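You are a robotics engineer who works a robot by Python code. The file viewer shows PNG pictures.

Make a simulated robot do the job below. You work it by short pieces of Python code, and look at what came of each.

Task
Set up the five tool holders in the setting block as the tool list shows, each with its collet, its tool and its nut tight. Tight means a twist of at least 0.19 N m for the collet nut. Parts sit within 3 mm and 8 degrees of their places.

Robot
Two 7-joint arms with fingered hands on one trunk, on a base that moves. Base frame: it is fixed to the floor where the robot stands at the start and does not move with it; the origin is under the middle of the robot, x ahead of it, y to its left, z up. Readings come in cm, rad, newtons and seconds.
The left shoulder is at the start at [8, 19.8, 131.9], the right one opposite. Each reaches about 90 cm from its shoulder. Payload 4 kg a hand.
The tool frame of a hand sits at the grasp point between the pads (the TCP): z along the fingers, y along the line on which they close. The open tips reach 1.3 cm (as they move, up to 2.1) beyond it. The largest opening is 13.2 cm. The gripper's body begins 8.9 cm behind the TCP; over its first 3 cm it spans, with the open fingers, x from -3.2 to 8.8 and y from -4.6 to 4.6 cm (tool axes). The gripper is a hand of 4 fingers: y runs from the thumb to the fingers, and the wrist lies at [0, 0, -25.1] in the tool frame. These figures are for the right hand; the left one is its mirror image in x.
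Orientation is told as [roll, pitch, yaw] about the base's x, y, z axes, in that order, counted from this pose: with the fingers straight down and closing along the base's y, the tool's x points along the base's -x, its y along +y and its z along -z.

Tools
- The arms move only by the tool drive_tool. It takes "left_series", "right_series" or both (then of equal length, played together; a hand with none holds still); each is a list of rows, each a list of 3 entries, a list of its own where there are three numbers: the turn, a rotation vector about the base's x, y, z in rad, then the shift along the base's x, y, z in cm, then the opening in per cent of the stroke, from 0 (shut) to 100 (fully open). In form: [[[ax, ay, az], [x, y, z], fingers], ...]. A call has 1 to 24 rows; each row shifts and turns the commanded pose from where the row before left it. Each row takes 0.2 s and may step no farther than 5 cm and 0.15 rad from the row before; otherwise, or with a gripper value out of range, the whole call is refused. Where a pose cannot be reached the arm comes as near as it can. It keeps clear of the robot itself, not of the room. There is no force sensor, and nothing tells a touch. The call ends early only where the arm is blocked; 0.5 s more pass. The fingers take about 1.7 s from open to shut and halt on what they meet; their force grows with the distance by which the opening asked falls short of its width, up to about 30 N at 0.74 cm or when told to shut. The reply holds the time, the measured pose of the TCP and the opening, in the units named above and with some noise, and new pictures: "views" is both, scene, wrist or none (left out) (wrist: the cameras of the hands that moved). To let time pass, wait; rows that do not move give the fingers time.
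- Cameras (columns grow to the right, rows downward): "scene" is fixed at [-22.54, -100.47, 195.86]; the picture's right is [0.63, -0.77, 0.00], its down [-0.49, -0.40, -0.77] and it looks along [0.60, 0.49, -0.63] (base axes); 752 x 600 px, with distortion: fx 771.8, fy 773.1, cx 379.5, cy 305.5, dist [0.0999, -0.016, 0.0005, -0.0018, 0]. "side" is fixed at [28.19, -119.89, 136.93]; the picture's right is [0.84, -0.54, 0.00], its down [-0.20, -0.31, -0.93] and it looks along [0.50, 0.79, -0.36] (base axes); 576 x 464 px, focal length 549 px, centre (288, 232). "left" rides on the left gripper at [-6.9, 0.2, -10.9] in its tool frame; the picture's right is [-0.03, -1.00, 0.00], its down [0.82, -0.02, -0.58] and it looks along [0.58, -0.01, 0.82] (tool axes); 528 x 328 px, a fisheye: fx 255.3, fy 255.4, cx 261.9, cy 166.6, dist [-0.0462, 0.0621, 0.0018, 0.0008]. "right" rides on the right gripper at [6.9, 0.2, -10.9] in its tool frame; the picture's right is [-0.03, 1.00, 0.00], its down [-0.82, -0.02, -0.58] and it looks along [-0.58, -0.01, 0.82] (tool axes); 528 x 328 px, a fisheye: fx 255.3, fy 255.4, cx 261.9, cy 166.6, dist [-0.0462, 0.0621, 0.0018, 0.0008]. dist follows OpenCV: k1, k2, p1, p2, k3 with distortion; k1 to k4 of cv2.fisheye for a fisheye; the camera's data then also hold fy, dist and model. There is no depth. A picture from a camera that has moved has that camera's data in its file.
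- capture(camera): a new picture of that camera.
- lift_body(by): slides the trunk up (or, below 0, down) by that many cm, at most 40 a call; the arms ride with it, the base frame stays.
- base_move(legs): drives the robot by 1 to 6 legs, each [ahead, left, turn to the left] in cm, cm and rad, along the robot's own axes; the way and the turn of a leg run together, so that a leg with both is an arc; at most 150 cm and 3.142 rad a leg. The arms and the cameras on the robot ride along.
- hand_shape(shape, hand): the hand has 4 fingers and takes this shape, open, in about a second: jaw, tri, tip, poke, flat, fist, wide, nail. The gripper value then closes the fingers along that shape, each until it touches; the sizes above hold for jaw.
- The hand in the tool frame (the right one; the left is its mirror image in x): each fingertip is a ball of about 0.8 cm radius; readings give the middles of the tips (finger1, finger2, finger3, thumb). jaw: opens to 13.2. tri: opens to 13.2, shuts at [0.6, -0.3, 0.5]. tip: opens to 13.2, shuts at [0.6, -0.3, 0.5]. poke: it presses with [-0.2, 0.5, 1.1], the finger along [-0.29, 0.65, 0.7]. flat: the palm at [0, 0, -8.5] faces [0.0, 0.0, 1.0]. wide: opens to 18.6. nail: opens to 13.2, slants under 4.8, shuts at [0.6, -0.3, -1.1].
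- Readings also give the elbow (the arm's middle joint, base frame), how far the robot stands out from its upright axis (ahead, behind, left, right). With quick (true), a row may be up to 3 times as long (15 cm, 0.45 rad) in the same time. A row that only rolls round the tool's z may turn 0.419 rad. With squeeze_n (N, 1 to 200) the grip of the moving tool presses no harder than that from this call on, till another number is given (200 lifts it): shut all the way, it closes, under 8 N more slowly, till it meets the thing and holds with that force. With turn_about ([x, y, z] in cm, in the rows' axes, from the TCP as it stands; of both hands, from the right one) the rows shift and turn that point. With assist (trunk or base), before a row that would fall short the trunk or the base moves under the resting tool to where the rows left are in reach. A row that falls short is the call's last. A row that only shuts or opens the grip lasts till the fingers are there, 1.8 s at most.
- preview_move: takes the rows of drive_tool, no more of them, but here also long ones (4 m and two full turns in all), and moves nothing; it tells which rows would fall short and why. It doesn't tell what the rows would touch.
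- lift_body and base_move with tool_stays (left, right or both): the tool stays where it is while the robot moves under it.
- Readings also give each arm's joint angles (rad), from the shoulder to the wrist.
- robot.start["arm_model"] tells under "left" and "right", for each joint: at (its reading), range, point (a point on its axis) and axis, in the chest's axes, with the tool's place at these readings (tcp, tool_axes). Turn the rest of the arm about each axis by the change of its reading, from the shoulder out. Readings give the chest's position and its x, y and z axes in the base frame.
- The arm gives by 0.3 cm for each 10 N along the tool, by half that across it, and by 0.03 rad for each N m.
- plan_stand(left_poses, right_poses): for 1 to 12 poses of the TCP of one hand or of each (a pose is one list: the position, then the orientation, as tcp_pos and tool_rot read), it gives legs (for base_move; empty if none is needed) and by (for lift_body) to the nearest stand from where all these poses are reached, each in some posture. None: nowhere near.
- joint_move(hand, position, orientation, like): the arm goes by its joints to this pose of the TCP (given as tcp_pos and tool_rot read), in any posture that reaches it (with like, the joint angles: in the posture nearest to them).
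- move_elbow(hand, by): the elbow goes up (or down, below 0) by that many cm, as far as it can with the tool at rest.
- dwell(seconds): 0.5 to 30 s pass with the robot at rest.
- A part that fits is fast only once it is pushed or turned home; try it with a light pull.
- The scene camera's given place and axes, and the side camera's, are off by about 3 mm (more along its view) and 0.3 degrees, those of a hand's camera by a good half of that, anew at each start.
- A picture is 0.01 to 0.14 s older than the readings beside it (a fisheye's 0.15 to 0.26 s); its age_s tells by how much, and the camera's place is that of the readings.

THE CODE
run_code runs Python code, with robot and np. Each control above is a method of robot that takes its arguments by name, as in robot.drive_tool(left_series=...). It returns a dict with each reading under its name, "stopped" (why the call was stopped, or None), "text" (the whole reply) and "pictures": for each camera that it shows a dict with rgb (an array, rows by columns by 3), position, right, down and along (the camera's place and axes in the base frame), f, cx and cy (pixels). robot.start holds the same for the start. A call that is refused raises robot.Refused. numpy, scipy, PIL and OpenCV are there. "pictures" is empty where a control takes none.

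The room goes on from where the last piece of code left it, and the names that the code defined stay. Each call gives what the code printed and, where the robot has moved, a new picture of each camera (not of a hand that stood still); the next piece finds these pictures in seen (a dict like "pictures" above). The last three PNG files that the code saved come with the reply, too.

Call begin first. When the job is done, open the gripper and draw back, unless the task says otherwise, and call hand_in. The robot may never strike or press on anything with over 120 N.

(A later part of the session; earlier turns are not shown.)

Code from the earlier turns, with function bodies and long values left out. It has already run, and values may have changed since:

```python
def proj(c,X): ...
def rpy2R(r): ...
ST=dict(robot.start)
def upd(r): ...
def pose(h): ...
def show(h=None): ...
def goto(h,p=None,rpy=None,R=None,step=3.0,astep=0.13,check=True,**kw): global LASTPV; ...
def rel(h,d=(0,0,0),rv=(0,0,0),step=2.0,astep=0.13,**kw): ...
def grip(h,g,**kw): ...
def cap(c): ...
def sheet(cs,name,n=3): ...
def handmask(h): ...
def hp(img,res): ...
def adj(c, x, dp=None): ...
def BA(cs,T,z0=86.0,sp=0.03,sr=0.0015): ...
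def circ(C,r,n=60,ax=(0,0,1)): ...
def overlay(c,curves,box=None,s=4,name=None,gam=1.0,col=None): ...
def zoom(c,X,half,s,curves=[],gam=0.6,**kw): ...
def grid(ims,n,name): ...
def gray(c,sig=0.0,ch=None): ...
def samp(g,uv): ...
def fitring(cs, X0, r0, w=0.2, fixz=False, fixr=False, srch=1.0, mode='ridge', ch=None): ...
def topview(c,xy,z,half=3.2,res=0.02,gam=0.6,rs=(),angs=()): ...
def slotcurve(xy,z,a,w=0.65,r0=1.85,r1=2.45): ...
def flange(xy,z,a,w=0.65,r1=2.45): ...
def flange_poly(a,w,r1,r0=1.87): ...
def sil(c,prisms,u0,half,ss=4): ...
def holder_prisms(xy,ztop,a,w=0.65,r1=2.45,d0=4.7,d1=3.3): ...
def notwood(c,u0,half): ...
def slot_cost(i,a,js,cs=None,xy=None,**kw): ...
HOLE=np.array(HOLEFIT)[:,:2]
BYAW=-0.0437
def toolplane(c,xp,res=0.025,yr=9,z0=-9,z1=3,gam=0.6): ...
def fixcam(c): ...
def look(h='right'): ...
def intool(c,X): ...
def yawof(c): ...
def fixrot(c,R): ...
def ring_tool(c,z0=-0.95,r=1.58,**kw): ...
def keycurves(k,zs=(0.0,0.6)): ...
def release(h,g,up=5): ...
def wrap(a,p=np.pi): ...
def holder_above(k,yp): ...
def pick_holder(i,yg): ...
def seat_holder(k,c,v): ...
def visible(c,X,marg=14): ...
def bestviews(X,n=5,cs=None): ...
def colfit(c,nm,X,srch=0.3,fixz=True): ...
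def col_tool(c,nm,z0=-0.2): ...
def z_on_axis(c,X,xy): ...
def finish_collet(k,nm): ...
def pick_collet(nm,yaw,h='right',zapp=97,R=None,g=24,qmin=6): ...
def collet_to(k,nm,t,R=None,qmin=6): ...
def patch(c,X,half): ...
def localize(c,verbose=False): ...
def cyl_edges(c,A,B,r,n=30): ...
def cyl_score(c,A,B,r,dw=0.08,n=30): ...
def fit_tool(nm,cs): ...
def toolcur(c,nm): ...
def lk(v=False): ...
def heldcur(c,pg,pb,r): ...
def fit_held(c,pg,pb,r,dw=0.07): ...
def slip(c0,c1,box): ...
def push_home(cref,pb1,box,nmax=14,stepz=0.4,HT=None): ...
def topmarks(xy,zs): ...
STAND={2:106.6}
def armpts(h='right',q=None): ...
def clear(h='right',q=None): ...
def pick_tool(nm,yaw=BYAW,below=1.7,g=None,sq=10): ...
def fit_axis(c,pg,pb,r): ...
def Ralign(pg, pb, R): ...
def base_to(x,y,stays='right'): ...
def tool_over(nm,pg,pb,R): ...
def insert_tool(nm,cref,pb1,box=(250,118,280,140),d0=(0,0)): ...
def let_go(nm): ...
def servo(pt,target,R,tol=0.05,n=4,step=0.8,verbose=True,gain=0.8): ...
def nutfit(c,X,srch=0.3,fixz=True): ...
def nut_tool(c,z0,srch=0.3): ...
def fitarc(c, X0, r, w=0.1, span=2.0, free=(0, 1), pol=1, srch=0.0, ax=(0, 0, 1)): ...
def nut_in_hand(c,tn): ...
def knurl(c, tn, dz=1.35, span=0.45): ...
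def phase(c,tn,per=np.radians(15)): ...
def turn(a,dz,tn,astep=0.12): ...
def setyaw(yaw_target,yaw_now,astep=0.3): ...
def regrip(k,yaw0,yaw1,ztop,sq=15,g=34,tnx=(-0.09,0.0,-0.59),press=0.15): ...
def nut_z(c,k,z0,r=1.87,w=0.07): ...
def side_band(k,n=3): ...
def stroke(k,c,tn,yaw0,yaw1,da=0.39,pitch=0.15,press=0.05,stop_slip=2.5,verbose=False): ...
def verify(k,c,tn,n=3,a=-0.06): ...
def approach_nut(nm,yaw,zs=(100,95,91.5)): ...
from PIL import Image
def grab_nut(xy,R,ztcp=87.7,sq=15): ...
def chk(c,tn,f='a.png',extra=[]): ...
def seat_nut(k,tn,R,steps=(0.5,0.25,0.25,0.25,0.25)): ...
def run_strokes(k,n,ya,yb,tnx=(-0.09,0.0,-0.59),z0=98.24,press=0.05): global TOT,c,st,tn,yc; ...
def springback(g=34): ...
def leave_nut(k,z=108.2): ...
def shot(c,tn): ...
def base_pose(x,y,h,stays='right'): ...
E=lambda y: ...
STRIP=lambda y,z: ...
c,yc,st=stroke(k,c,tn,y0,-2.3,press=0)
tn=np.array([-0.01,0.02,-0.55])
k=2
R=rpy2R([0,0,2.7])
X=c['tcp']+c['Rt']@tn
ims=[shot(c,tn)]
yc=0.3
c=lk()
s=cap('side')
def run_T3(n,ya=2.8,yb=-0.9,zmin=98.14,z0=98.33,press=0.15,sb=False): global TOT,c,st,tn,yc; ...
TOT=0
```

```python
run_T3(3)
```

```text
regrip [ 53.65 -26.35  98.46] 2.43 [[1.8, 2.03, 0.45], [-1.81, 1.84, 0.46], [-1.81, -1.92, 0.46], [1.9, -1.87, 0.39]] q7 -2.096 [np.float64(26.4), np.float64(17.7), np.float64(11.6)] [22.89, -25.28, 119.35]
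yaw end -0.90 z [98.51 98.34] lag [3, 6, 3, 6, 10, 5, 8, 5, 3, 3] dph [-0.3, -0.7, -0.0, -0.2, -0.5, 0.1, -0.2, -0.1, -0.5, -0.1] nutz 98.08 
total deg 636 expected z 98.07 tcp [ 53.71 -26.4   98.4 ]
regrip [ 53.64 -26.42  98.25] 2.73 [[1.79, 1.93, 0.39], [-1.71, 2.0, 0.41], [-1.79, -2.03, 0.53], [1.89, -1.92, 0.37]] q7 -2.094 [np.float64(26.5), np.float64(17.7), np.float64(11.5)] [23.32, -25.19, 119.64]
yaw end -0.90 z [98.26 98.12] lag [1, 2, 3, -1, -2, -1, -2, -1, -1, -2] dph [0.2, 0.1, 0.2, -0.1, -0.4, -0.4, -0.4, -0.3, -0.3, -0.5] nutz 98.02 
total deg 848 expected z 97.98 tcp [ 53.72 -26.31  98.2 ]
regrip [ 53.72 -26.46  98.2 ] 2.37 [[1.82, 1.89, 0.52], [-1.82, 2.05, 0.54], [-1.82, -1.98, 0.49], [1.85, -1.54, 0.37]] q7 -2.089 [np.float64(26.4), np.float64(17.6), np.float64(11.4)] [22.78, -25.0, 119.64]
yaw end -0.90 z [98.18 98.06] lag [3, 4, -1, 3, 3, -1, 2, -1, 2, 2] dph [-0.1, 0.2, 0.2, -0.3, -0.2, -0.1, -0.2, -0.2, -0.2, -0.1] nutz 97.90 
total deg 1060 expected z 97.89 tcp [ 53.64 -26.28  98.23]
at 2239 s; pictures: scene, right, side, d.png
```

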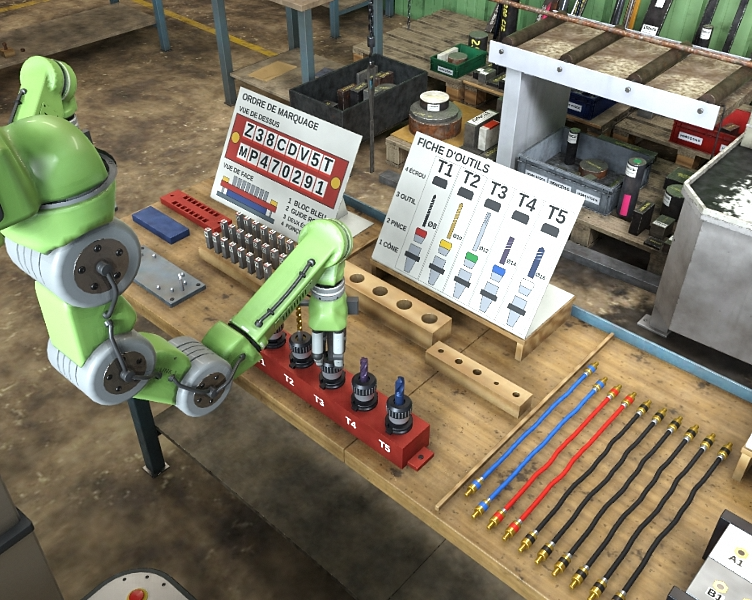

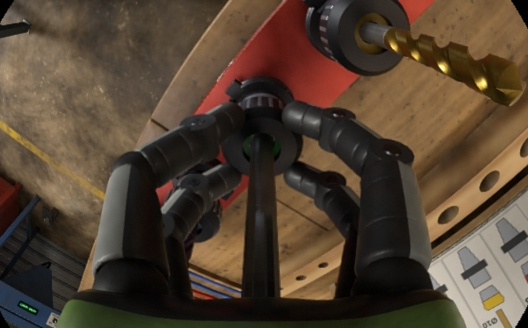

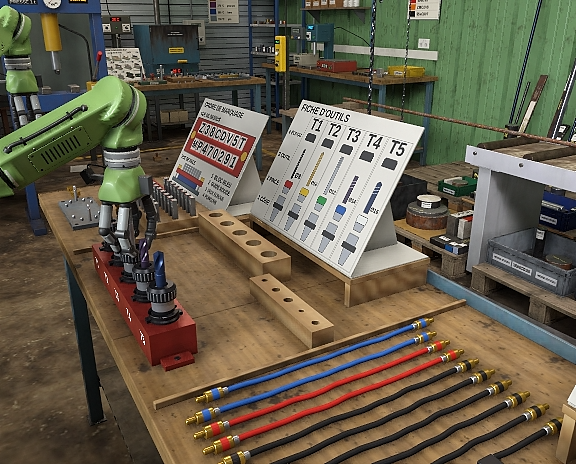

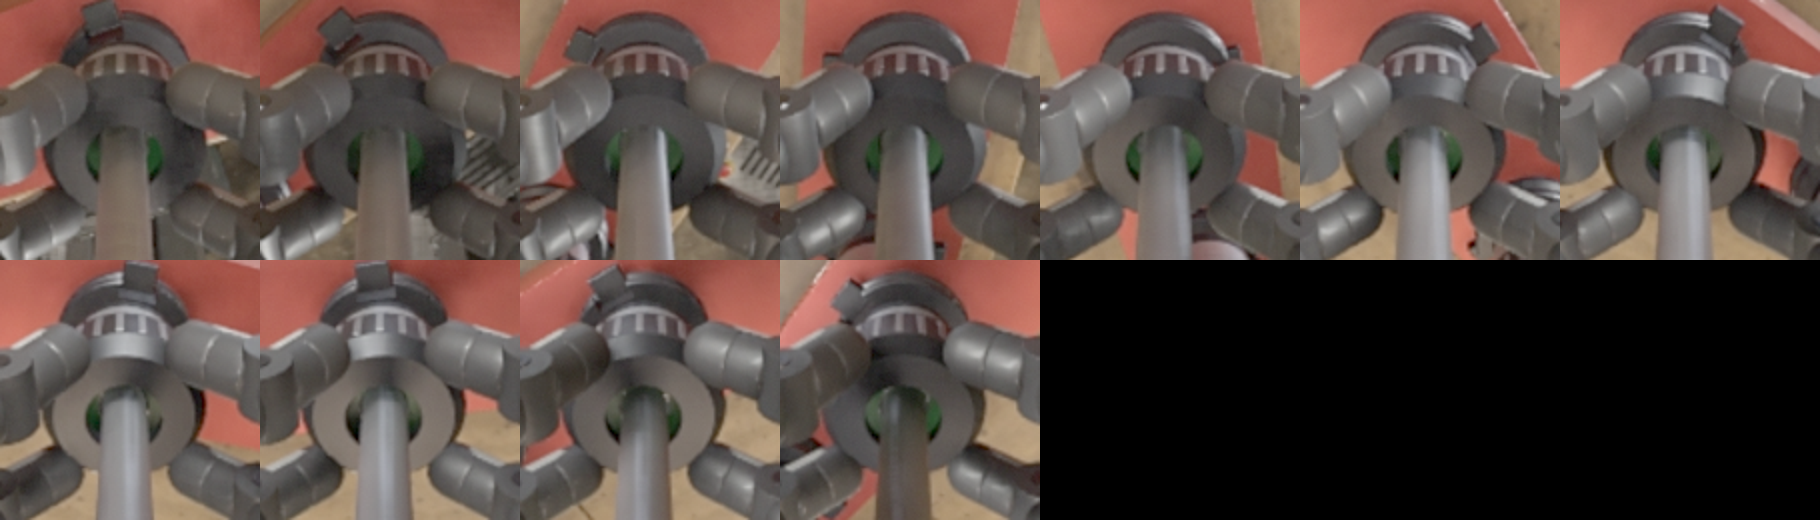

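```python
run_T3(4)
```

```text
regrip [ 53.6  -26.42  98.06] 2.22 [[1.82, 1.94, 0.5], [-1.82, 1.95, 0.43], [-1.83, -1.89, 0.51], [1.83, -1.58, 0.37]] q7 -2.087 [np.float64(26.6), np.float64(17.8), np.float64(11.5)] [22.92, -25.37, 119.78]
yaw end -0.90 z [98.04 97.98] lag [2, -4, -1, -2, -3, -5, 1, 0, 1, -1] dph [0.5, 0.3, 0.0, -0.0, -0.1, -1.0, -0.1, -0.1, -0.2, 0.2] nutz 97.86 
total deg 1272 expected z 97.80 tcp [ 53.71 -26.37  98.23]
regrip [ 53.72 -26.5   97.83] 2.31 [[1.8, 1.88, 0.49], [-1.74, 1.96, 0.48], [-1.76, -1.94, 0.54], [1.9, -1.74, 0.38]] q7 -2.075 [np.float64(26.6), np.float64(17.7), np.float64(11.3)] [22.87, -25.23, 119.58]
yaw end -0.90 z [97.88 97.74] lag [1, -1, 1, 0, 0, -1, 1, -1, 1, 0] dph [-0.1, 0.4, 0.1, 0.1, -0.2, -0.2, -0.6, -0.5, 0.0, -0.2] nutz 98.00 
total deg 1484 expected z 97.71 tcp [ 53.73 -26.28  98.08]
regrip [ 53.63 -26.43  97.88] 1.98 [[1.77, 2.06, 0.61], [-1.87, 1.78, 0.58], [-1.76, -1.9, 0.49], [1.87, -1.59, 0.51]] q7 -2.065 [np.float64(26.7), np.float64(17.8), np.float64(11.4)] [23.01, -25.18, 120.19]
yaw end 0.58 z [97.9  97.85] lag [1, 7, 5, 11, 13, 17] dph [0.1, -0.2, -0.2, -0.4, -0.8, -4.7] nutz 97.89 STALL
total deg 1611 expected z 97.66 tcp [ 53.66 -26.28  98.28]
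at 2318 s; pictures: scene, right, side, d.png
```

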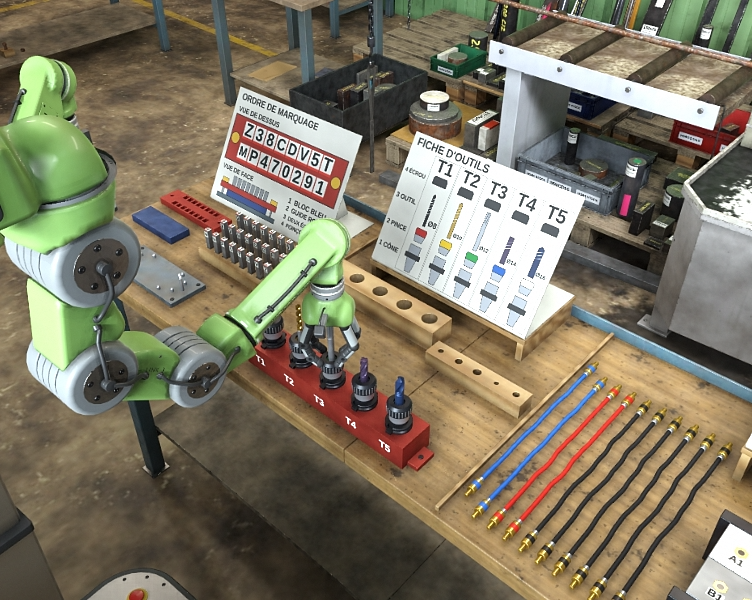

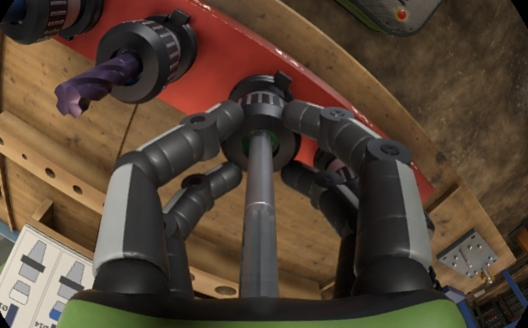

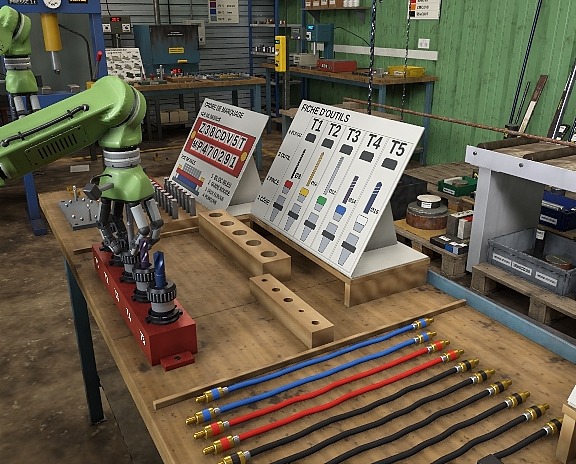

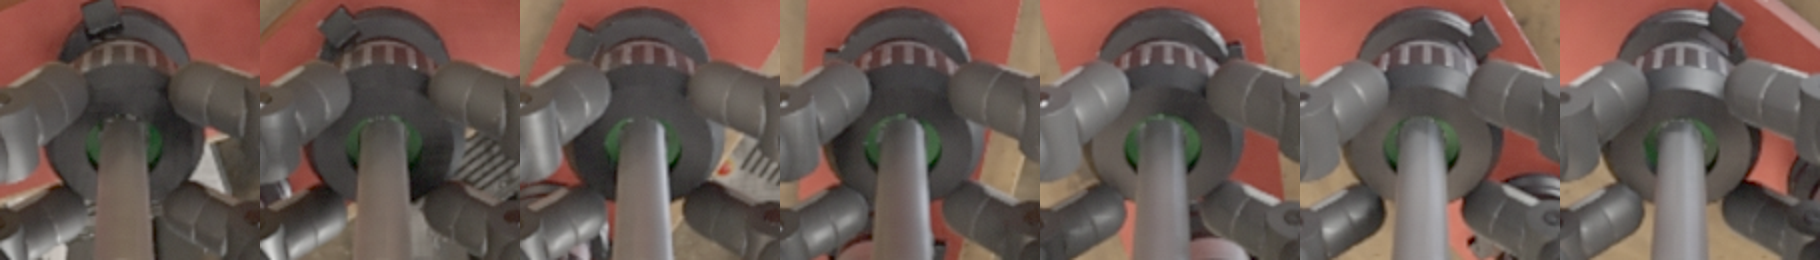

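```python
c=verify(k,c,tn,n=6);yc-=0.36;print(c['tcp'])
rel('right',[0,0,0.12])
springback();c=lk();print(c['tcp'])
c,tn=regrip(k,yc,0.9,97.68,tnx=(-0.05,0,0.42),sq=18);yc=0.9
rel('right',[0,0,-0.2]);c=lk()
c=verify(k,c,tn,n=6);yc-=0.36;print(c['tcp'])
rel('right',[0,0,0.15])
springback()
```

```text
hand turned -3.4 deg, ribs shifted in hand -2.0 deg 1.97 [[1.81, 1.84, 0.48], [-1.79, 1.81, 0.61], [-1.85, -1.98, 0.56], [1.84, -1.53, 0.46]]
hand turned -3.4 deg, ribs shifted in hand -1.2 deg 1.97 [[1.81, 1.84, 0.48], [-1.79, 1.81, 0.61], [-1.85, -1.98, 0.56], [1.84, -1.53, 0.46]]
hand turned -3.3 deg, ribs shifted in hand -0.9 deg 1.97 [[1.81, 1.84, 0.48], [-1.79, 1.81, 0.61], [-1.85, -1.98, 0.56], [1.84, -1.53, 0.46]]
hand turned -3.4 deg, ribs shifted in hand -0.6 deg 1.97 [[1.81, 1.84, 0.48], [-1.79, 1.81, 0.61], [-1.85, -1.98, 0.56], [1.84, -1.53, 0.46]]
hand turned -3.5 deg, ribs shifted in hand -0.9 deg 1.92 [[1.81, 1.84, 0.48], [-1.79, 1.81, 0.61], [-1.85, -1.98, 0.56], [1.92, -1.72, 0.56]]
hand turned -3.1 deg, ribs shifted in hand -0.2 deg 1.92 [[1.81, 1.84, 0.48], [-1.79, 1.81, 0.61], [-1.85, -1.98, 0.56], [1.92, -1.72, 0.56]]
[ 53.65 -26.29  98.23]
spring-back -22.8 mrad -> 0.76 N m reading 0.24 0.217
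[ 53.55 -26.27  98.19]
regrip [ 53.67 -26.47  97.76] 1.91 [[1.78, 1.87, 0.56], [-1.81, 1.99, 0.63], [-1.8, -2.0, 0.5], [1.95, -1.42, 0.32]] q7 -0.309 [np.float64(25.0), np.float64(16.3), np.float64(11.0)] [23.47, -25.33, 116.84]
hand turned -2.5 deg, ribs shifted in hand -1.9 deg 1.87 [[1.78, 1.87, 0.56], [-1.81, 1.99, 0.63], [-1.83, -2.01, 0.53], [1.97, -1.31, 0.43]]
hand turned -3.4 deg, ribs shifted in hand -3.9 deg 1.84 [[1.79, 1.73, 0.5], [-1.81, 1.99, 0.63], [-1.92, -2.07, 0.65], [1.94, -1.25, 0.44]]
hand turned -3.2 deg, ribs shifted in hand -3.1 deg 1.83 [[1.88, 1.63, 0.57], [-1.8, 2.11, 0.53], [-1.92, -2.07, 0.65], [1.96, -1.07, 0.29]]
hand turned -3.2 deg, ribs shifted in hand -1.4 deg 1.82 [[1.82, 1.54, 0.53], [-1.8, 2.11, 0.53], [-1.92, -2.07, 0.65], [1.96, -1.07, 0.29]]
hand turned -3.2 deg, ribs shifted in hand -0.7 deg 1.82 [[1.82, 1.54, 0.53], [-1.8, 2.11, 0.53], [-1.92, -2.07, 0.65], [1.96, -1.07, 0.29]]
hand turned -3.4 deg, ribs shifted in hand -0.8 deg 1.82 [[1.82, 1.54, 0.53], [-1.8, 2.11, 0.53], [-1.78, -2.16, 0.56], [1.96, -1.07, 0.29]]
[ 53.4  -26.49  98.15]
spring-back -26.1 mrad -> 0.87 N m reading 0.568 0.543
at 2347 s; pictures: scene, right, side
```

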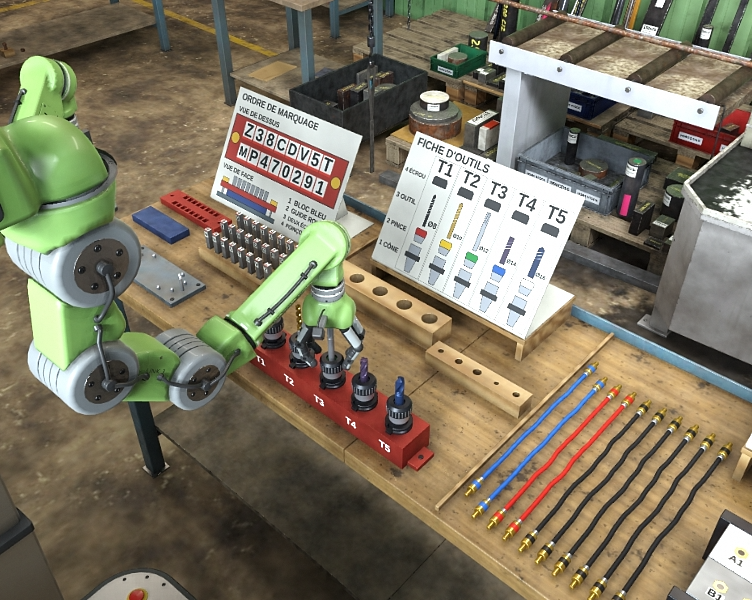

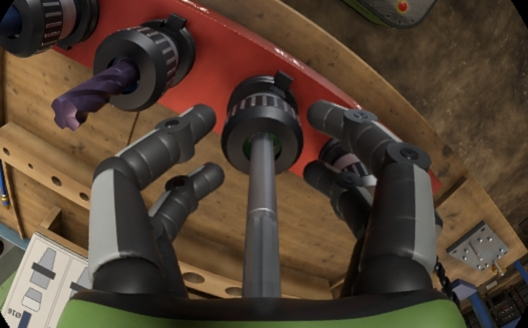

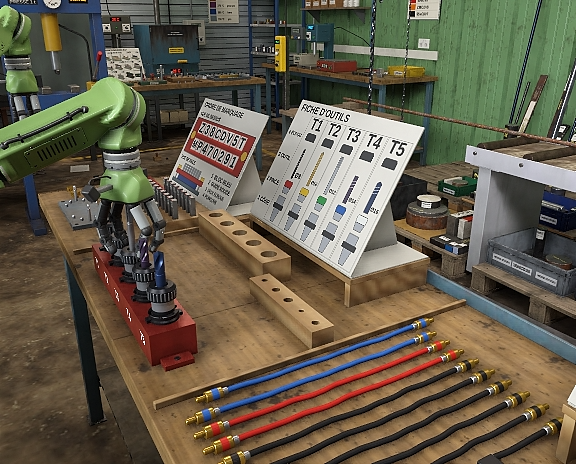

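```python
grip('right',34);rel('right',[0,0,3],step=1);p=pose('right')[0];rel('right',[0,0,109.6-p[2]],step=2)
goto('right',[63,p[1],109.6],R=pose('right')[1],step=2)
grip('right',100)
show('right')
```

```text
right [63.16, -26.54, 109.63] [-0.004, -0.004, 0.543] w 13.11 q [0.035, 0.225, 1.007, 0.806, 1.946, 2.751, -0.202] elb [33.73, -25.29, 124.42]
t 2353.4 base [5.05, -5.05, -0.0] chest [5.49, -4.9, 142.88] trunk [-83.9, 0.1]
at 2353 s; pictures: scene, right, side
```

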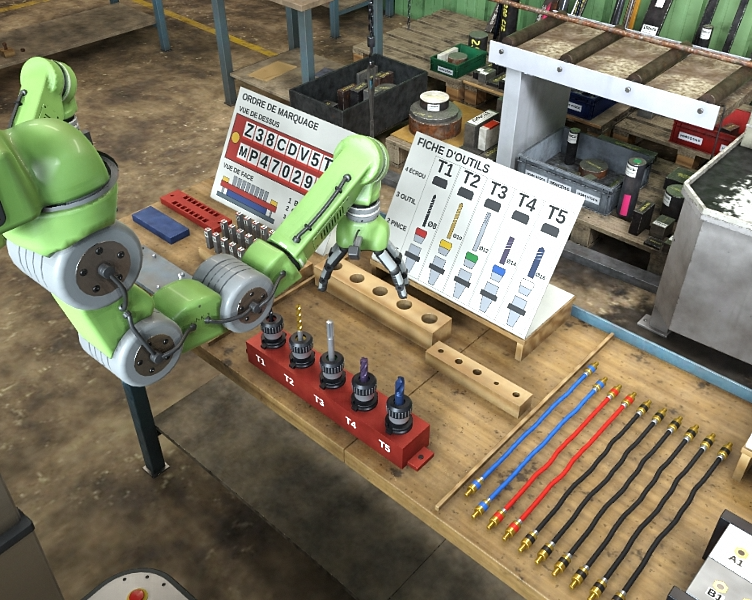

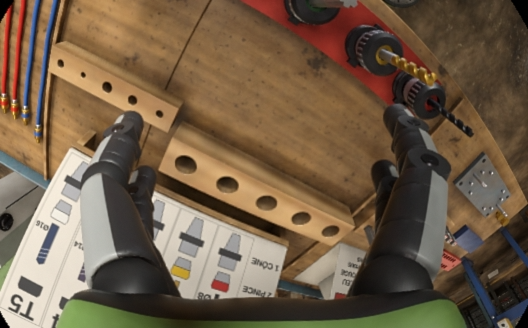

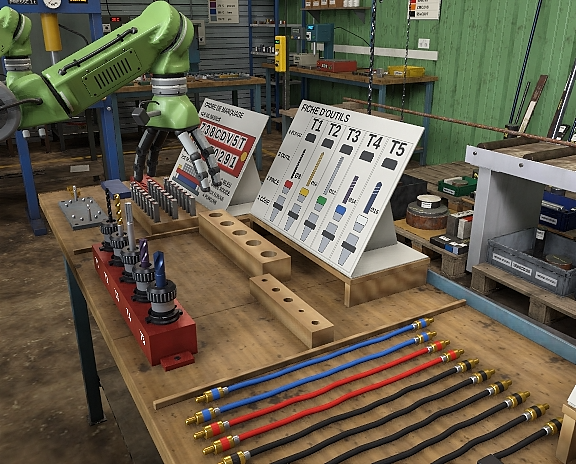

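```python
YI=np.pi+BYAW-0.0;RI=rpy2R([0,0,YI])
ex=np.array([np.cos(BYAW),np.sin(BYAW)])
setyaw(YI,0.54)
VIEW={}
def view(k_):
    p=np.r_[HOLE[k_]+10*ex,98.5]
    goto('right',p,R=RI,step=2);cl=clear();assert min(cl)>4,cl
    cs=[lk() for _ in range(2)];VIEW[k_]=cs;print(k_,cs[0]['tcp']-p,cs[0]['nloc'],cl)
goto('right',np.r_[HOLE[2]+10*ex,108],R=RI,step=2)
for k_ in (2,1,0,3,4): view(k_)
ims=[]
for k_ in range(5):
    c=VIEW[k_][0];u=proj(c,np.r_[HOLE[k_],97])
    ims.append(overlay(c,[circ(np.r_[HOLE[k_],97.7],1.87)],(int(u[0]-48),int(u[1]-85),int(u[0]+48),int(u[1]+130)),4,gam=0.6))
grid(ims,5,'a.png')
```

```text
2 [ 0.12 -0.02  0.04] 110 [np.float64(20.0), np.float64(12.2), np.float64(10.8)]
1 [ 0.01 -0.11 -0.05] 94 [np.float64(19.9), np.float64(12.7), np.float64(11.5)]
0 [0.05 0.08 0.02] 69 [np.float64(19.2), np.float64(12.2), np.float64(11.9)]
3 [ 0.08 -0.23  0.07] 106 [np.float64(19.5), np.float64(12.3), np.float64(11.7)]
4 [ 0.13 -0.16 -0.18] 91 [np.float64(19.6), np.float64(14.2), np.float64(14.0)]
at 2372 s; pictures: scene, right, side, a.png
```

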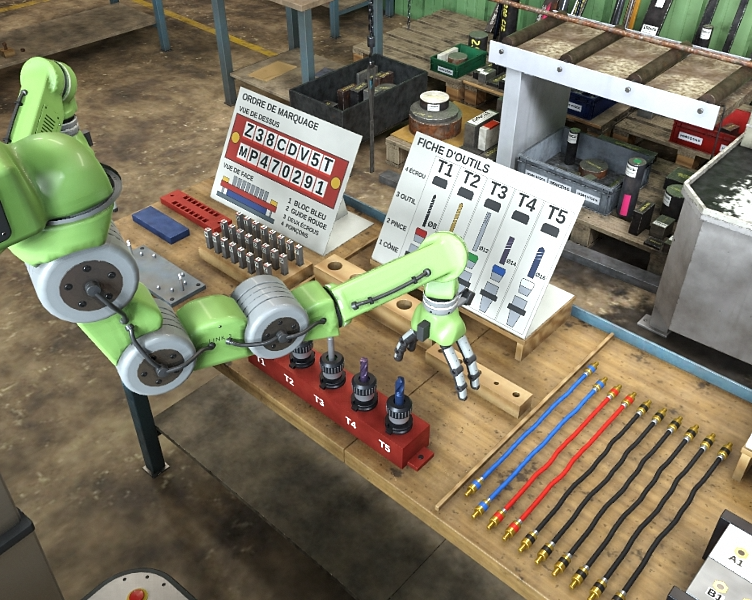

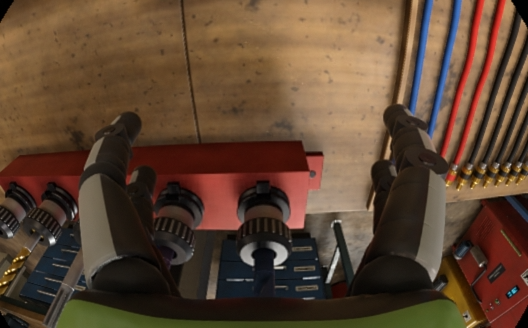

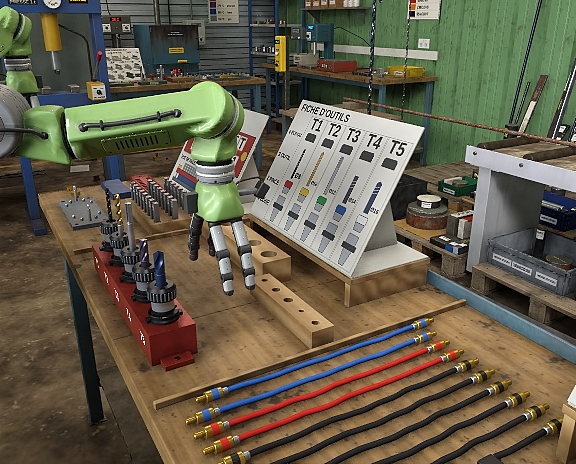

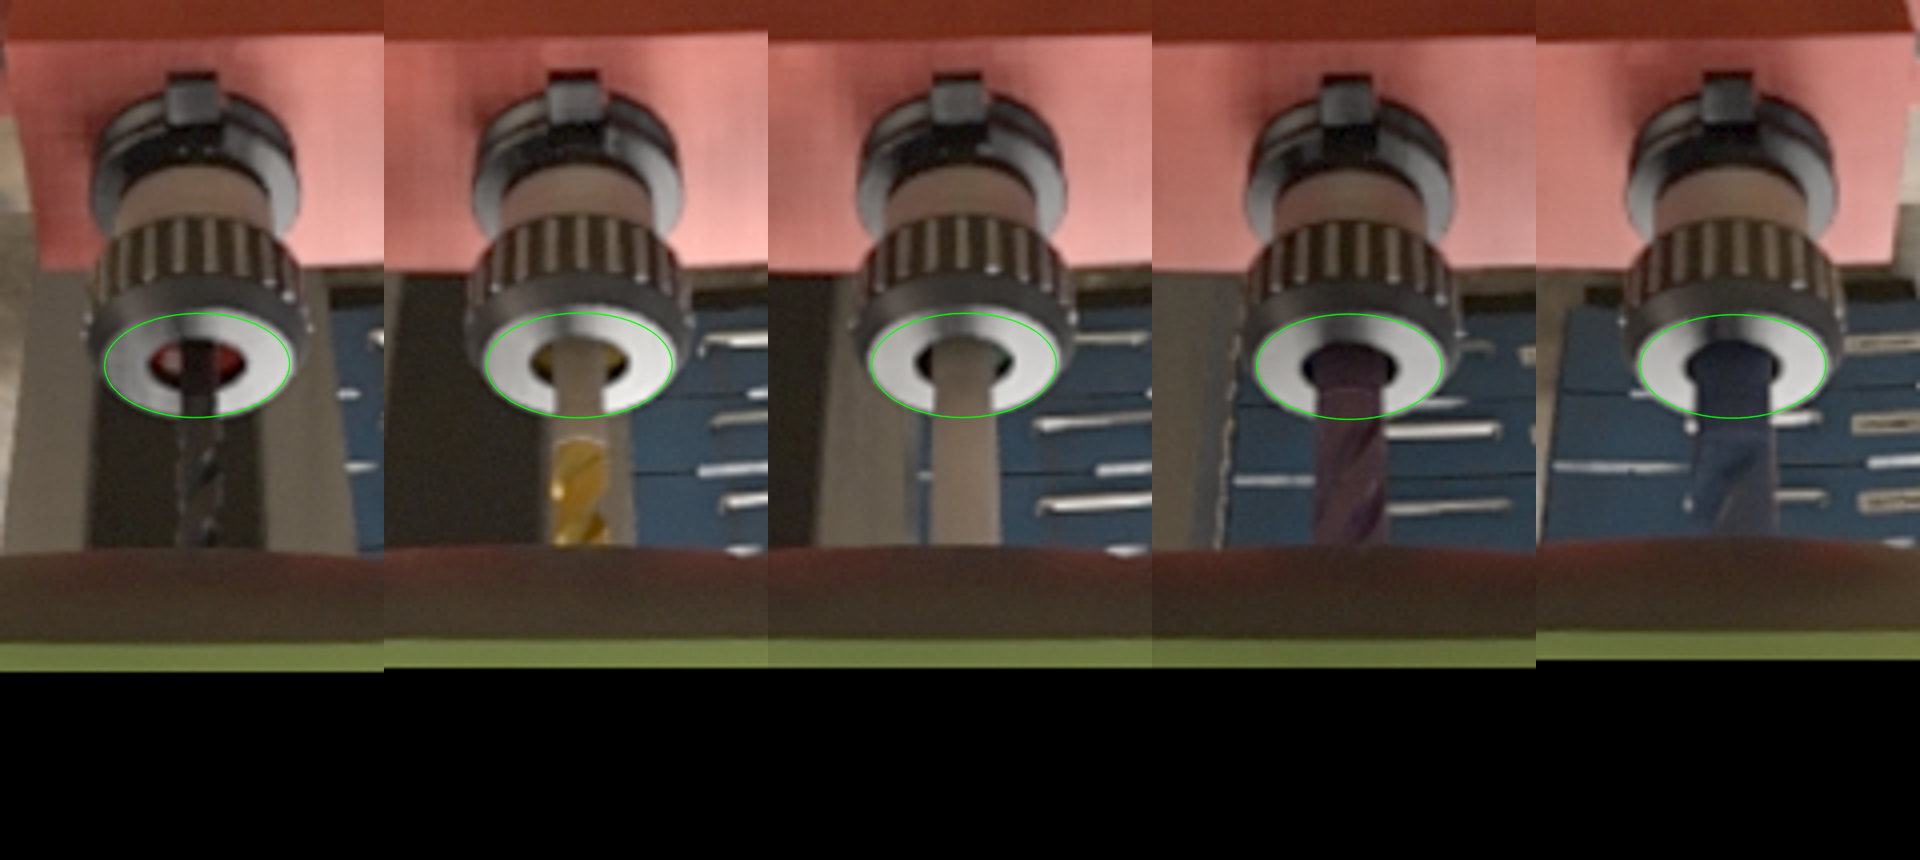

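```python
goto('right',np.r_[HOLE[4]+10*ex,109.3],R=RI,step=2)
setyaw(BYAW,YI);RF=rpy2R([0,0,BYAW])
goto('right',np.r_[HOLE[4]+10*ex,109.3],R=RF,step=2)
base_to(-3,-12)
goto('right',np.r_[HOLE[4]-9*ex,109.0],R=RF,step=2)
VF={}
def viewf(k_):
    p=np.r_[HOLE[k_]-9*ex,99]
    goto('right',p,R=RF,step=2);cl=clear();assert min(cl)>4,cl
    cs=[lk() for _ in range(2)];VF[k_]=cs;print(k_,cs[0]['tcp']-p,cs[0]['nloc'],cl)
for k_ in (4,3,2,1,0): viewf(k_)
ims=[]
for k_ in range(5):
    c=VF[k_][0];u=proj(c,np.r_[HOLE[k_],97])
    ims.append(overlay(c,[circ(np.r_[HOLE[k_],97.7],1.87)],(int(u[0]-48),int(u[1]-85),int(u[0]+48),int(u[1]+70)),4,gam=0.6))
grid(ims,5,'a.png')
```

```text
base [-2.54, -11.9, -0.0] chest [-2.46, -11.79, 143.01] [np.float64(24.3), np.float64(20.3), np.float64(21.3)]
4 [0.   0.07 0.02] 26 [np.float64(33.1), np.float64(24.9), np.float64(17.6)]
3 [ 0.11  0.08 -0.16] 10 [np.float64(32.9), np.float64(24.4), np.float64(16.4)]
2 [-0.01  0.01  0.04] 14 [np.float64(32.4), np.float64(23.6), np.float64(15.0)]
1 [-0.04  0.05  0.07] 7 [np.float64(30.4), np.float64(22.3), np.float64(15.5)]
goto err [-0.15  0.05 -0.27]
0 [-0.05 -0.06 -0.23] 10 [np.float64(28.7), np.float64(21.6), np.float64(16.4)]
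at 2398 s; pictures: scene, right, left, side, a.png
```

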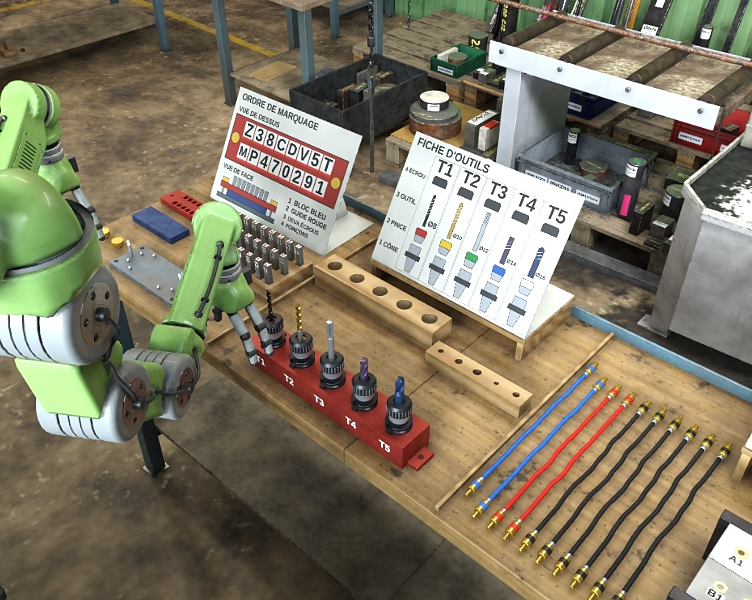

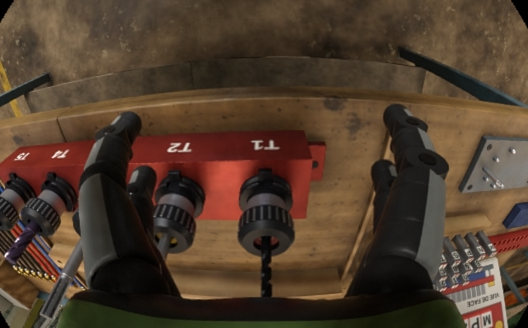

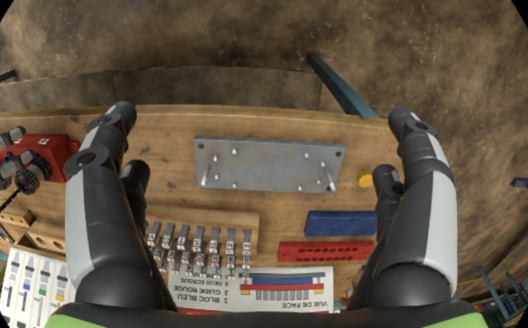

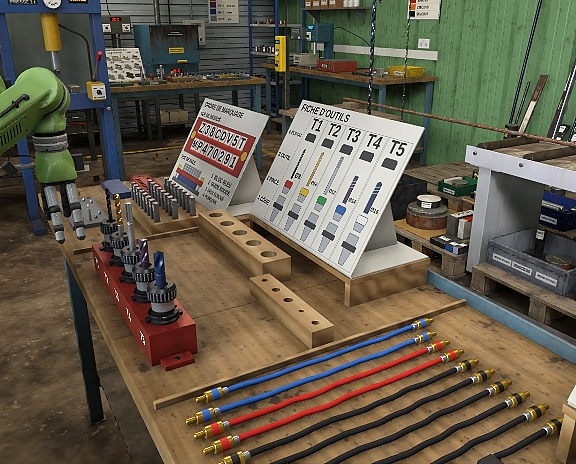

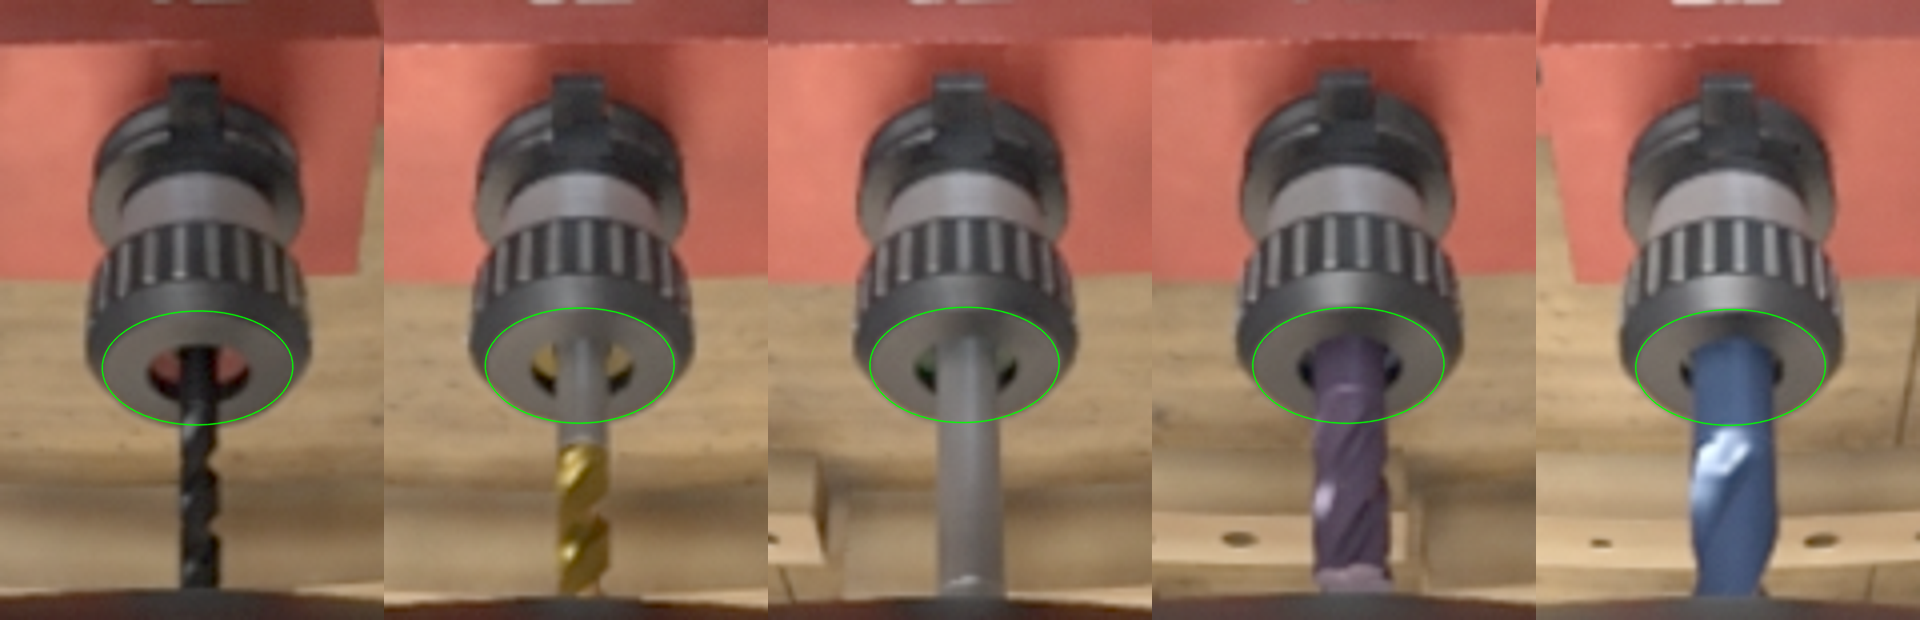

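```python
def edge_z(c,k_,r,z0,z1,sign,span=0.5):
    g=gray(c,0.4);d=c['position'][:2]-HOLE[k_];a0=np.arctan2(d[1],d[0]);t=a0+np.linspace(-span,span,61)
    zs=np.arange(z0,z1,0.01);pr=np.array([samp(g,proj(c,np.c_[HOLE[k_][0]+r*np.cos(t),HOLE[k_][1]+r*np.sin(t),np.full(len(t),z)])).mean() for z in zs])
    from scipy.ndimage import gaussian_filter1d
    dd=sign*gaussian_filter1d(pr,5,order=1);i=np.argmax(dd);m=(dd>0.5*dd[i])&(abs(zs-zs[i])<0.2)
    return (zs[m]*dd[m]).sum()/dd[m].sum()
for k_ in range(5):
    o=[]
    for V in (VIEW,VF):
        a=np.mean([edge_z(c,k_,1.75,92.7,94.2,+1) for c in V[k_]]);b=np.mean([edge_z(c,k_,2.2,95.0,95.9,-1) for c in V[k_]]);o+=[a,b,b-a]
    print('T%d'%(k_+1),np.round(o,2),'mean gap %.3f'%((o[2]+o[5])/2),'mean nut bottom %.3f'%((o[1]+o[4])/2),'flange %.3f'%((o[0]+o[3])/2))
```

```text
T1 [93.51 95.37  1.86 93.74 95.58  1.84] mean gap 1.851 mean nut bottom 95.476 flange 93.625
T2 [93.52 95.33  1.81 93.73 95.54  1.81] mean gap 1.808 mean nut bottom 95.434 flange 93.626
T3 [93.51 95.31  1.8  93.72 95.54  1.82] mean gap 1.810 mean nut bottom 95.425 flange 93.615
T4 [93.61 95.45  1.83 93.6  95.46  1.86] mean gap 1.848 mean nut bottom 95.454 flange 93.606
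T5 [93.57 95.43  1.86 93.63 95.5   1.87] mean gap 1.863 mean nut bottom 95.462 flange 93.599
at 2398 s; pictures: none, as the robot has not moved
```

```python
p=pose('right')[0]
goto('right',[p[0],p[1],109.0],R=RF,step=2)
grip('right',34)
goto('right',np.r_[HOLE[3]-9*ex,108.8],R=RF,step=2)
k=3;R=rpy2R([0,0,0.9])
goto('right',np.r_[HOLE[3],107],R=R,step=1.5)
base_to(5,-14)
def down_on(k,yaw,ztcp):
    R=rpy2R([0,0,yaw])
    for z in (STAND[k]+2.0,101.0,ztcp): c=servo(np.array([-0.05,0,0]),np.r_[HOLE[k],z],R,step=0.8,tol=0.08,n=3,verbose=False)
    print('at',c['tcp'],clear());return c
def retest(k,yaw,ztcp,sq,n=10,a=-0.06,maxlag=65,press=0.0):
    c=lk();tn=intool(c,np.r_[HOLE[k],97.68]);yo=yawof(c);pho=phase(c,tn)[0]
    grip('right',0,squeeze_n=sq)
    if press: rel('right',[0,0,-press])
    c=lk();tn=intool(c,np.r_[HOLE[k],97.68]);ph0=phase(c,tn)[0];y0=yawof(c);ys=y0;tot=0
    print('grip',c['tcp'],ST['right_grip_width'],'nut moved on closing %.1f'%(-np.degrees(wrap(y0-yo,2*np.pi))+wrap(ph0-pho,15)))
    for i_ in range(n):
        turn(a,0,tn);c=lk();t_=intool(c,np.r_[HOLE[k],97.68]);ph=phase(c,t_)[0];dy=np.degrees(wrap(yawof(c)-y0,2*np.pi));y0=yawof(c);dp=wrap(ph-ph0,15);ph0=ph
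        lag=wrap(y0-ys-a*(i_+1),2*np.pi)*1000;tot+=-(dy-dp)
        print('hand %.1f ribs %.1f  nut total %.1f  lag %.0f  z %.2f w %.2f'%(dy,dp,tot,lag,c['tcp'][2],ST['right_grip_width']))
        if lag>maxlag or ST.get('stopped'): break
    if press: rel('right',[0,0,press*0.8])
    springback();c=lk()
    return yaw+a*(i_+1)
c=down_on(k,0.9,97.0)
yc=retest(k,0.9,97.0,25,n=10)
```

```text
base [4.5, -14.37, -0.0] chest [5.02, -13.89, 143.08] [np.float64(28.3), np.float64(21.4), np.float64(20.1)]
at [ 53.25 -34.9   96.99] [np.float64(26.8), np.float64(18.3), np.float64(12.4)]
grip [ 53.24 -34.88  96.91] 2.7 nut moved on closing -0.6
hand -2.5 ribs -2.4  nut total 0.1  lag 16  z 96.92 w 2.70
hand -2.6 ribs -1.8  nut total 0.9  lag 31  z 96.93 w 2.71
hand -4.1 ribs -4.4  nut total 0.7  lag 18  z 96.92 w 2.62
hand -3.2 ribs -3.3  nut total 0.5  lag 23  z 96.94 w 2.59
hand -3.0 ribs -4.1  nut total -0.5  lag 31  z 96.92 w 2.58
hand -2.7 ribs -2.8  nut total -0.6  lag 44  z 96.91 w 2.59
hand -5.0 ribs -5.9  nut total -1.5  lag 17  z 96.93 w 2.53
hand -3.1 ribs -2.6  nut total -1.1  lag 23  z 96.92 w 2.40
hand -3.6 ribs -3.5  nut total -0.9  lag 20  z 96.91 w 2.19
hand -3.6 ribs 0.5  nut total 3.1  lag 17  z 96.88 w 2.18
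spring-back -15.5 mrad -> 0.52 N m reading 0.321 0.304
at 2438 s; pictures: scene, right, left, side
```

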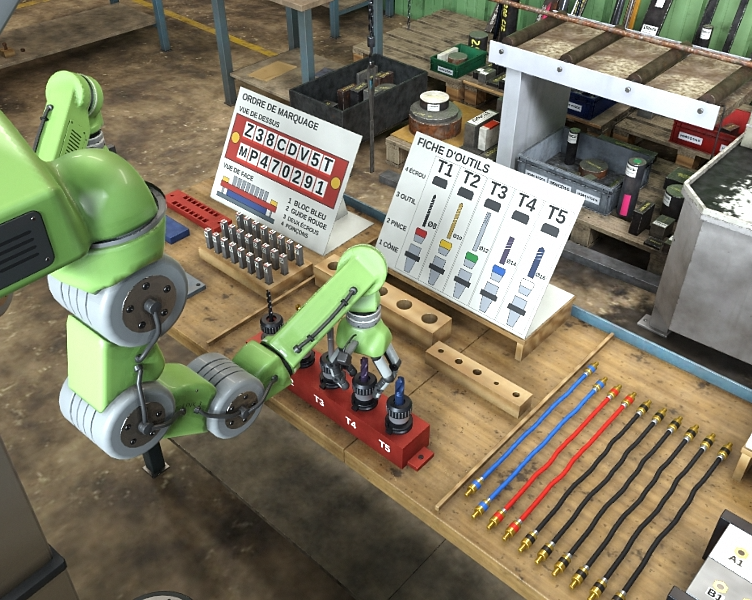

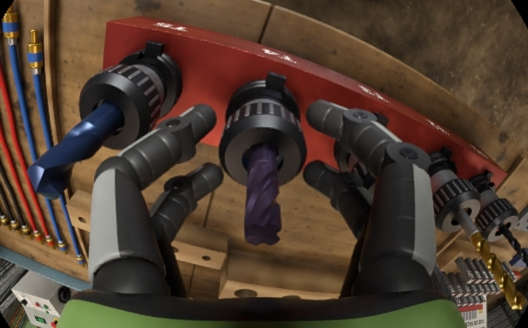

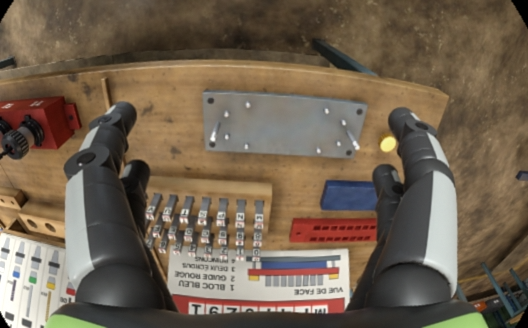

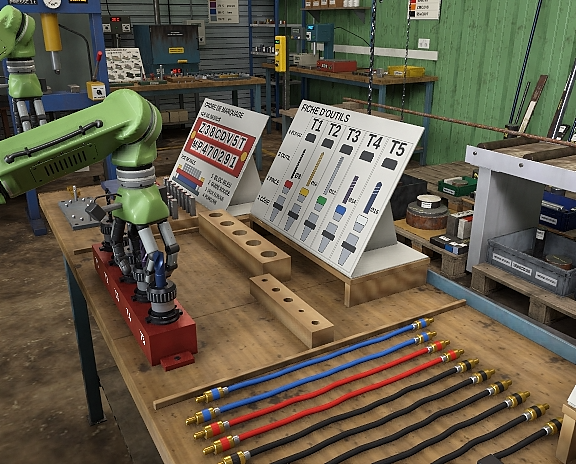

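```python
def wphase(c,k_,span=0.6):
    g=gray(c,0.3);d=c['position'][:2]-HOLE[k_];a0=np.arctan2(d[1],d[0]);t=a0+np.linspace(-span,span,121)
    b=sum(samp(g,proj(c,np.c_[HOLE[k_][0]+2.2*np.cos(t),HOLE[k_][1]+2.2*np.sin(t),np.full(len(t),z)])) for z in (95.9,96.1,96.3,96.5))/4
    b=b-np.polyval(np.polyfit(t-a0,b,2),t-a0);z=np.sum(b*np.hanning(len(t))*np.exp(-24j*t));return (-np.degrees(np.angle(z))/24)%15,abs(z)/len(t)*4
for k_ in range(5): print(k_,'back',np.round(wphase(VIEW[k_][0],k_),1),'front',np.round(wphase(VF[k_][0],k_),1))
c=lk();print('now',wphase(c,3))
setyaw(BYAW,yc);yc=BYAW;c=servo(np.array([-0.05,0,0]),np.r_[HOLE[k],97.0],RF,verbose=False);print('now',wphase(c,3))
overlay(c,[],(170,40,360,260),4,'a.png',gam=0.6)
```

```text
0 back [ 4.8 14.3] front [ 4.6 17.3]
1 back [ 9.7 16.1] front [ 8.6 20.1]
2 back [11.8 14.7] front [11.  24.1]
3 back [ 4.6 13.1] front [ 4.2 24.7]
4 back [ 7.4 12.4] front [ 6.6 38.5]
now (np.float64(5.078713913540492), np.float64(27.911312453364324))
now (np.float64(4.325961920750202), np.float64(26.048840262231028))
at 2442 s; pictures: scene, right, side, a.png
```

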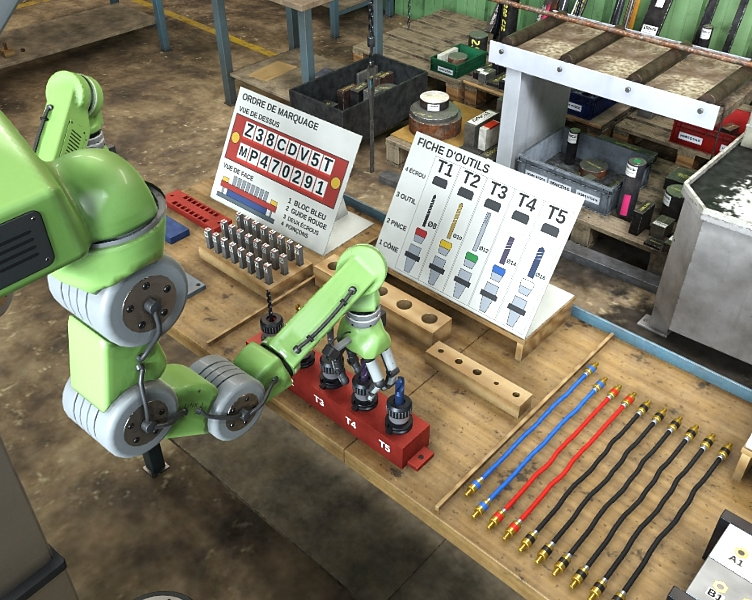

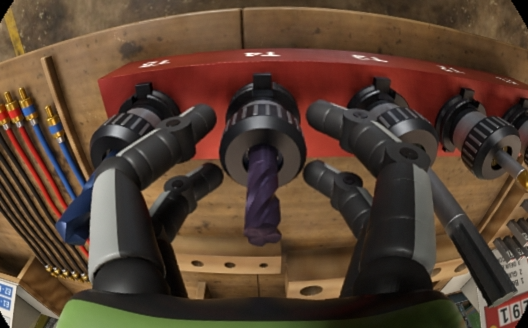

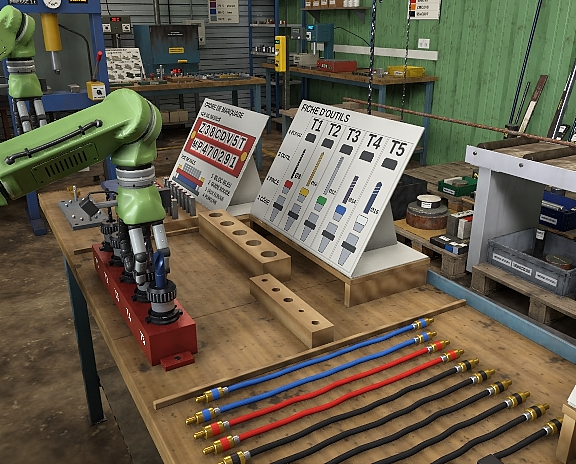

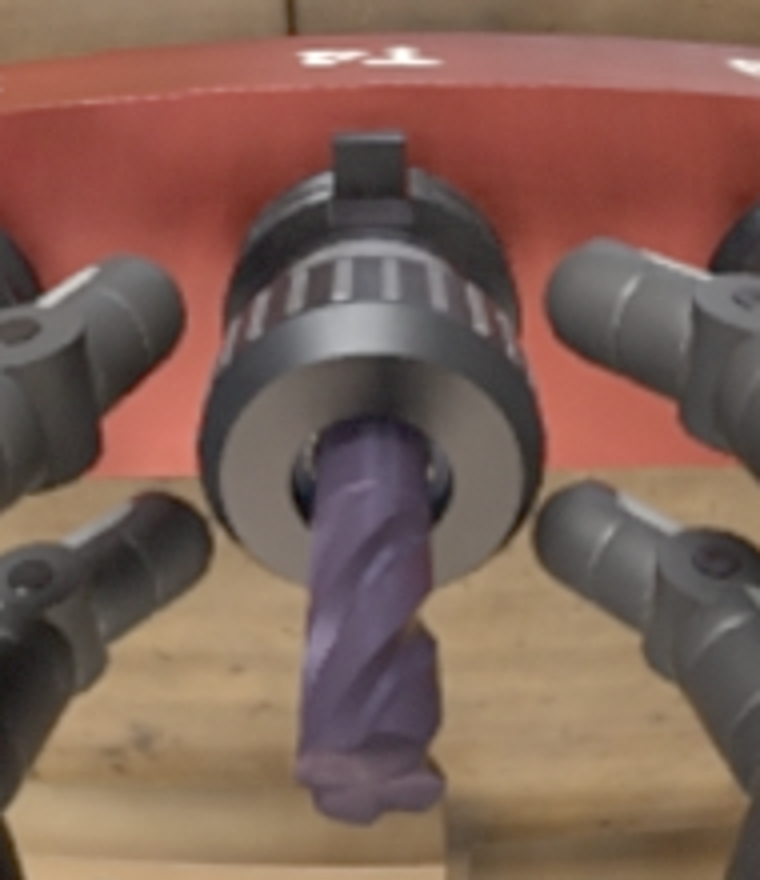

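```python
def hop(k2,yaw_from,yaw_to,z=109.3):
    p=pose('right')[0];rel('right',[0,0,3],step=1);rel('right',[0,0,z-p[2]-3],step=2)
    setyaw(yaw_to,yaw_from)
    goto('right',np.r_[HOLE[k2],z],R=rpy2R([0,0,yaw_to]),step=2)
def wcheck(k_,yaw,ztcp):
    setyaw(BYAW,yaw);c=servo(np.array([-0.05,0,0]),np.r_[HOLE[k_],ztcp],RF,verbose=False,tol=0.08,n=3);w=wphase(c,k_);print('world rib phase %.1f amp %.0f'%w,c['tcp']);return w[0]
hop(2,yc,BYAW);k=2
base_to(5,-6)
c=down_on(k,BYAW,98.2);print('before',wphase(c,k))
setyaw(0.9,BYAW);c=servo(np.array([-0.05,0,0]),np.r_[HOLE[k],98.1],rpy2R([0,0,0.9]),verbose=False,tol=0.08,n=3)
yc=retest(k,0.9,98.1,20,n=8,press=0.2)
rel('right',[0,0,0.15]);wcheck(k,yc,98.2);yc=BYAW
```

```text
base [4.63, -5.9, -0.004] chest [5.16, -5.73, 143.0] [np.float64(26.7), np.float64(20.2), np.float64(19.9)]
at [ 53.65 -26.49  98.09] [np.float64(24.6), np.float64(15.9), np.float64(10.7)]
before (np.float64(10.569532388736963), np.float64(27.153985079238996))
grip [ 53.63 -26.54  98.19] 1.81 nut moved on closing -0.6
hand -2.1 ribs -1.3  nut total 0.8  lag 23  z 98.21 w 1.79
hand -3.0 ribs 0.5  nut total 4.2  lag 30  z 98.22 w 1.79
hand -3.6 ribs 0.3  nut total 8.1  lag 28  z 98.20 w 1.79
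hand -3.3 ribs -1.9  nut total 9.5  lag 31  z 98.20 w 1.79
hand -3.3 ribs -0.3  nut total 12.4  lag 34  z 98.19 w 1.79
hand -3.4 ribs 0.4  nut total 16.2  lag 36  z 98.20 w 1.79
hand -3.7 ribs 0.6  nut total 20.5  lag 31  z 98.21 w 1.79
hand -3.8 ribs -4.8  nut total 19.5  lag 26  z 98.16 w 1.79
spring-back -23.4 mrad -> 0.78 N m reading 0.444 0.421
world rib phase 7.8 amp 25 [ 53.61 -26.5   98.32]
at 2476 s; pictures: scene, right, left, side
```

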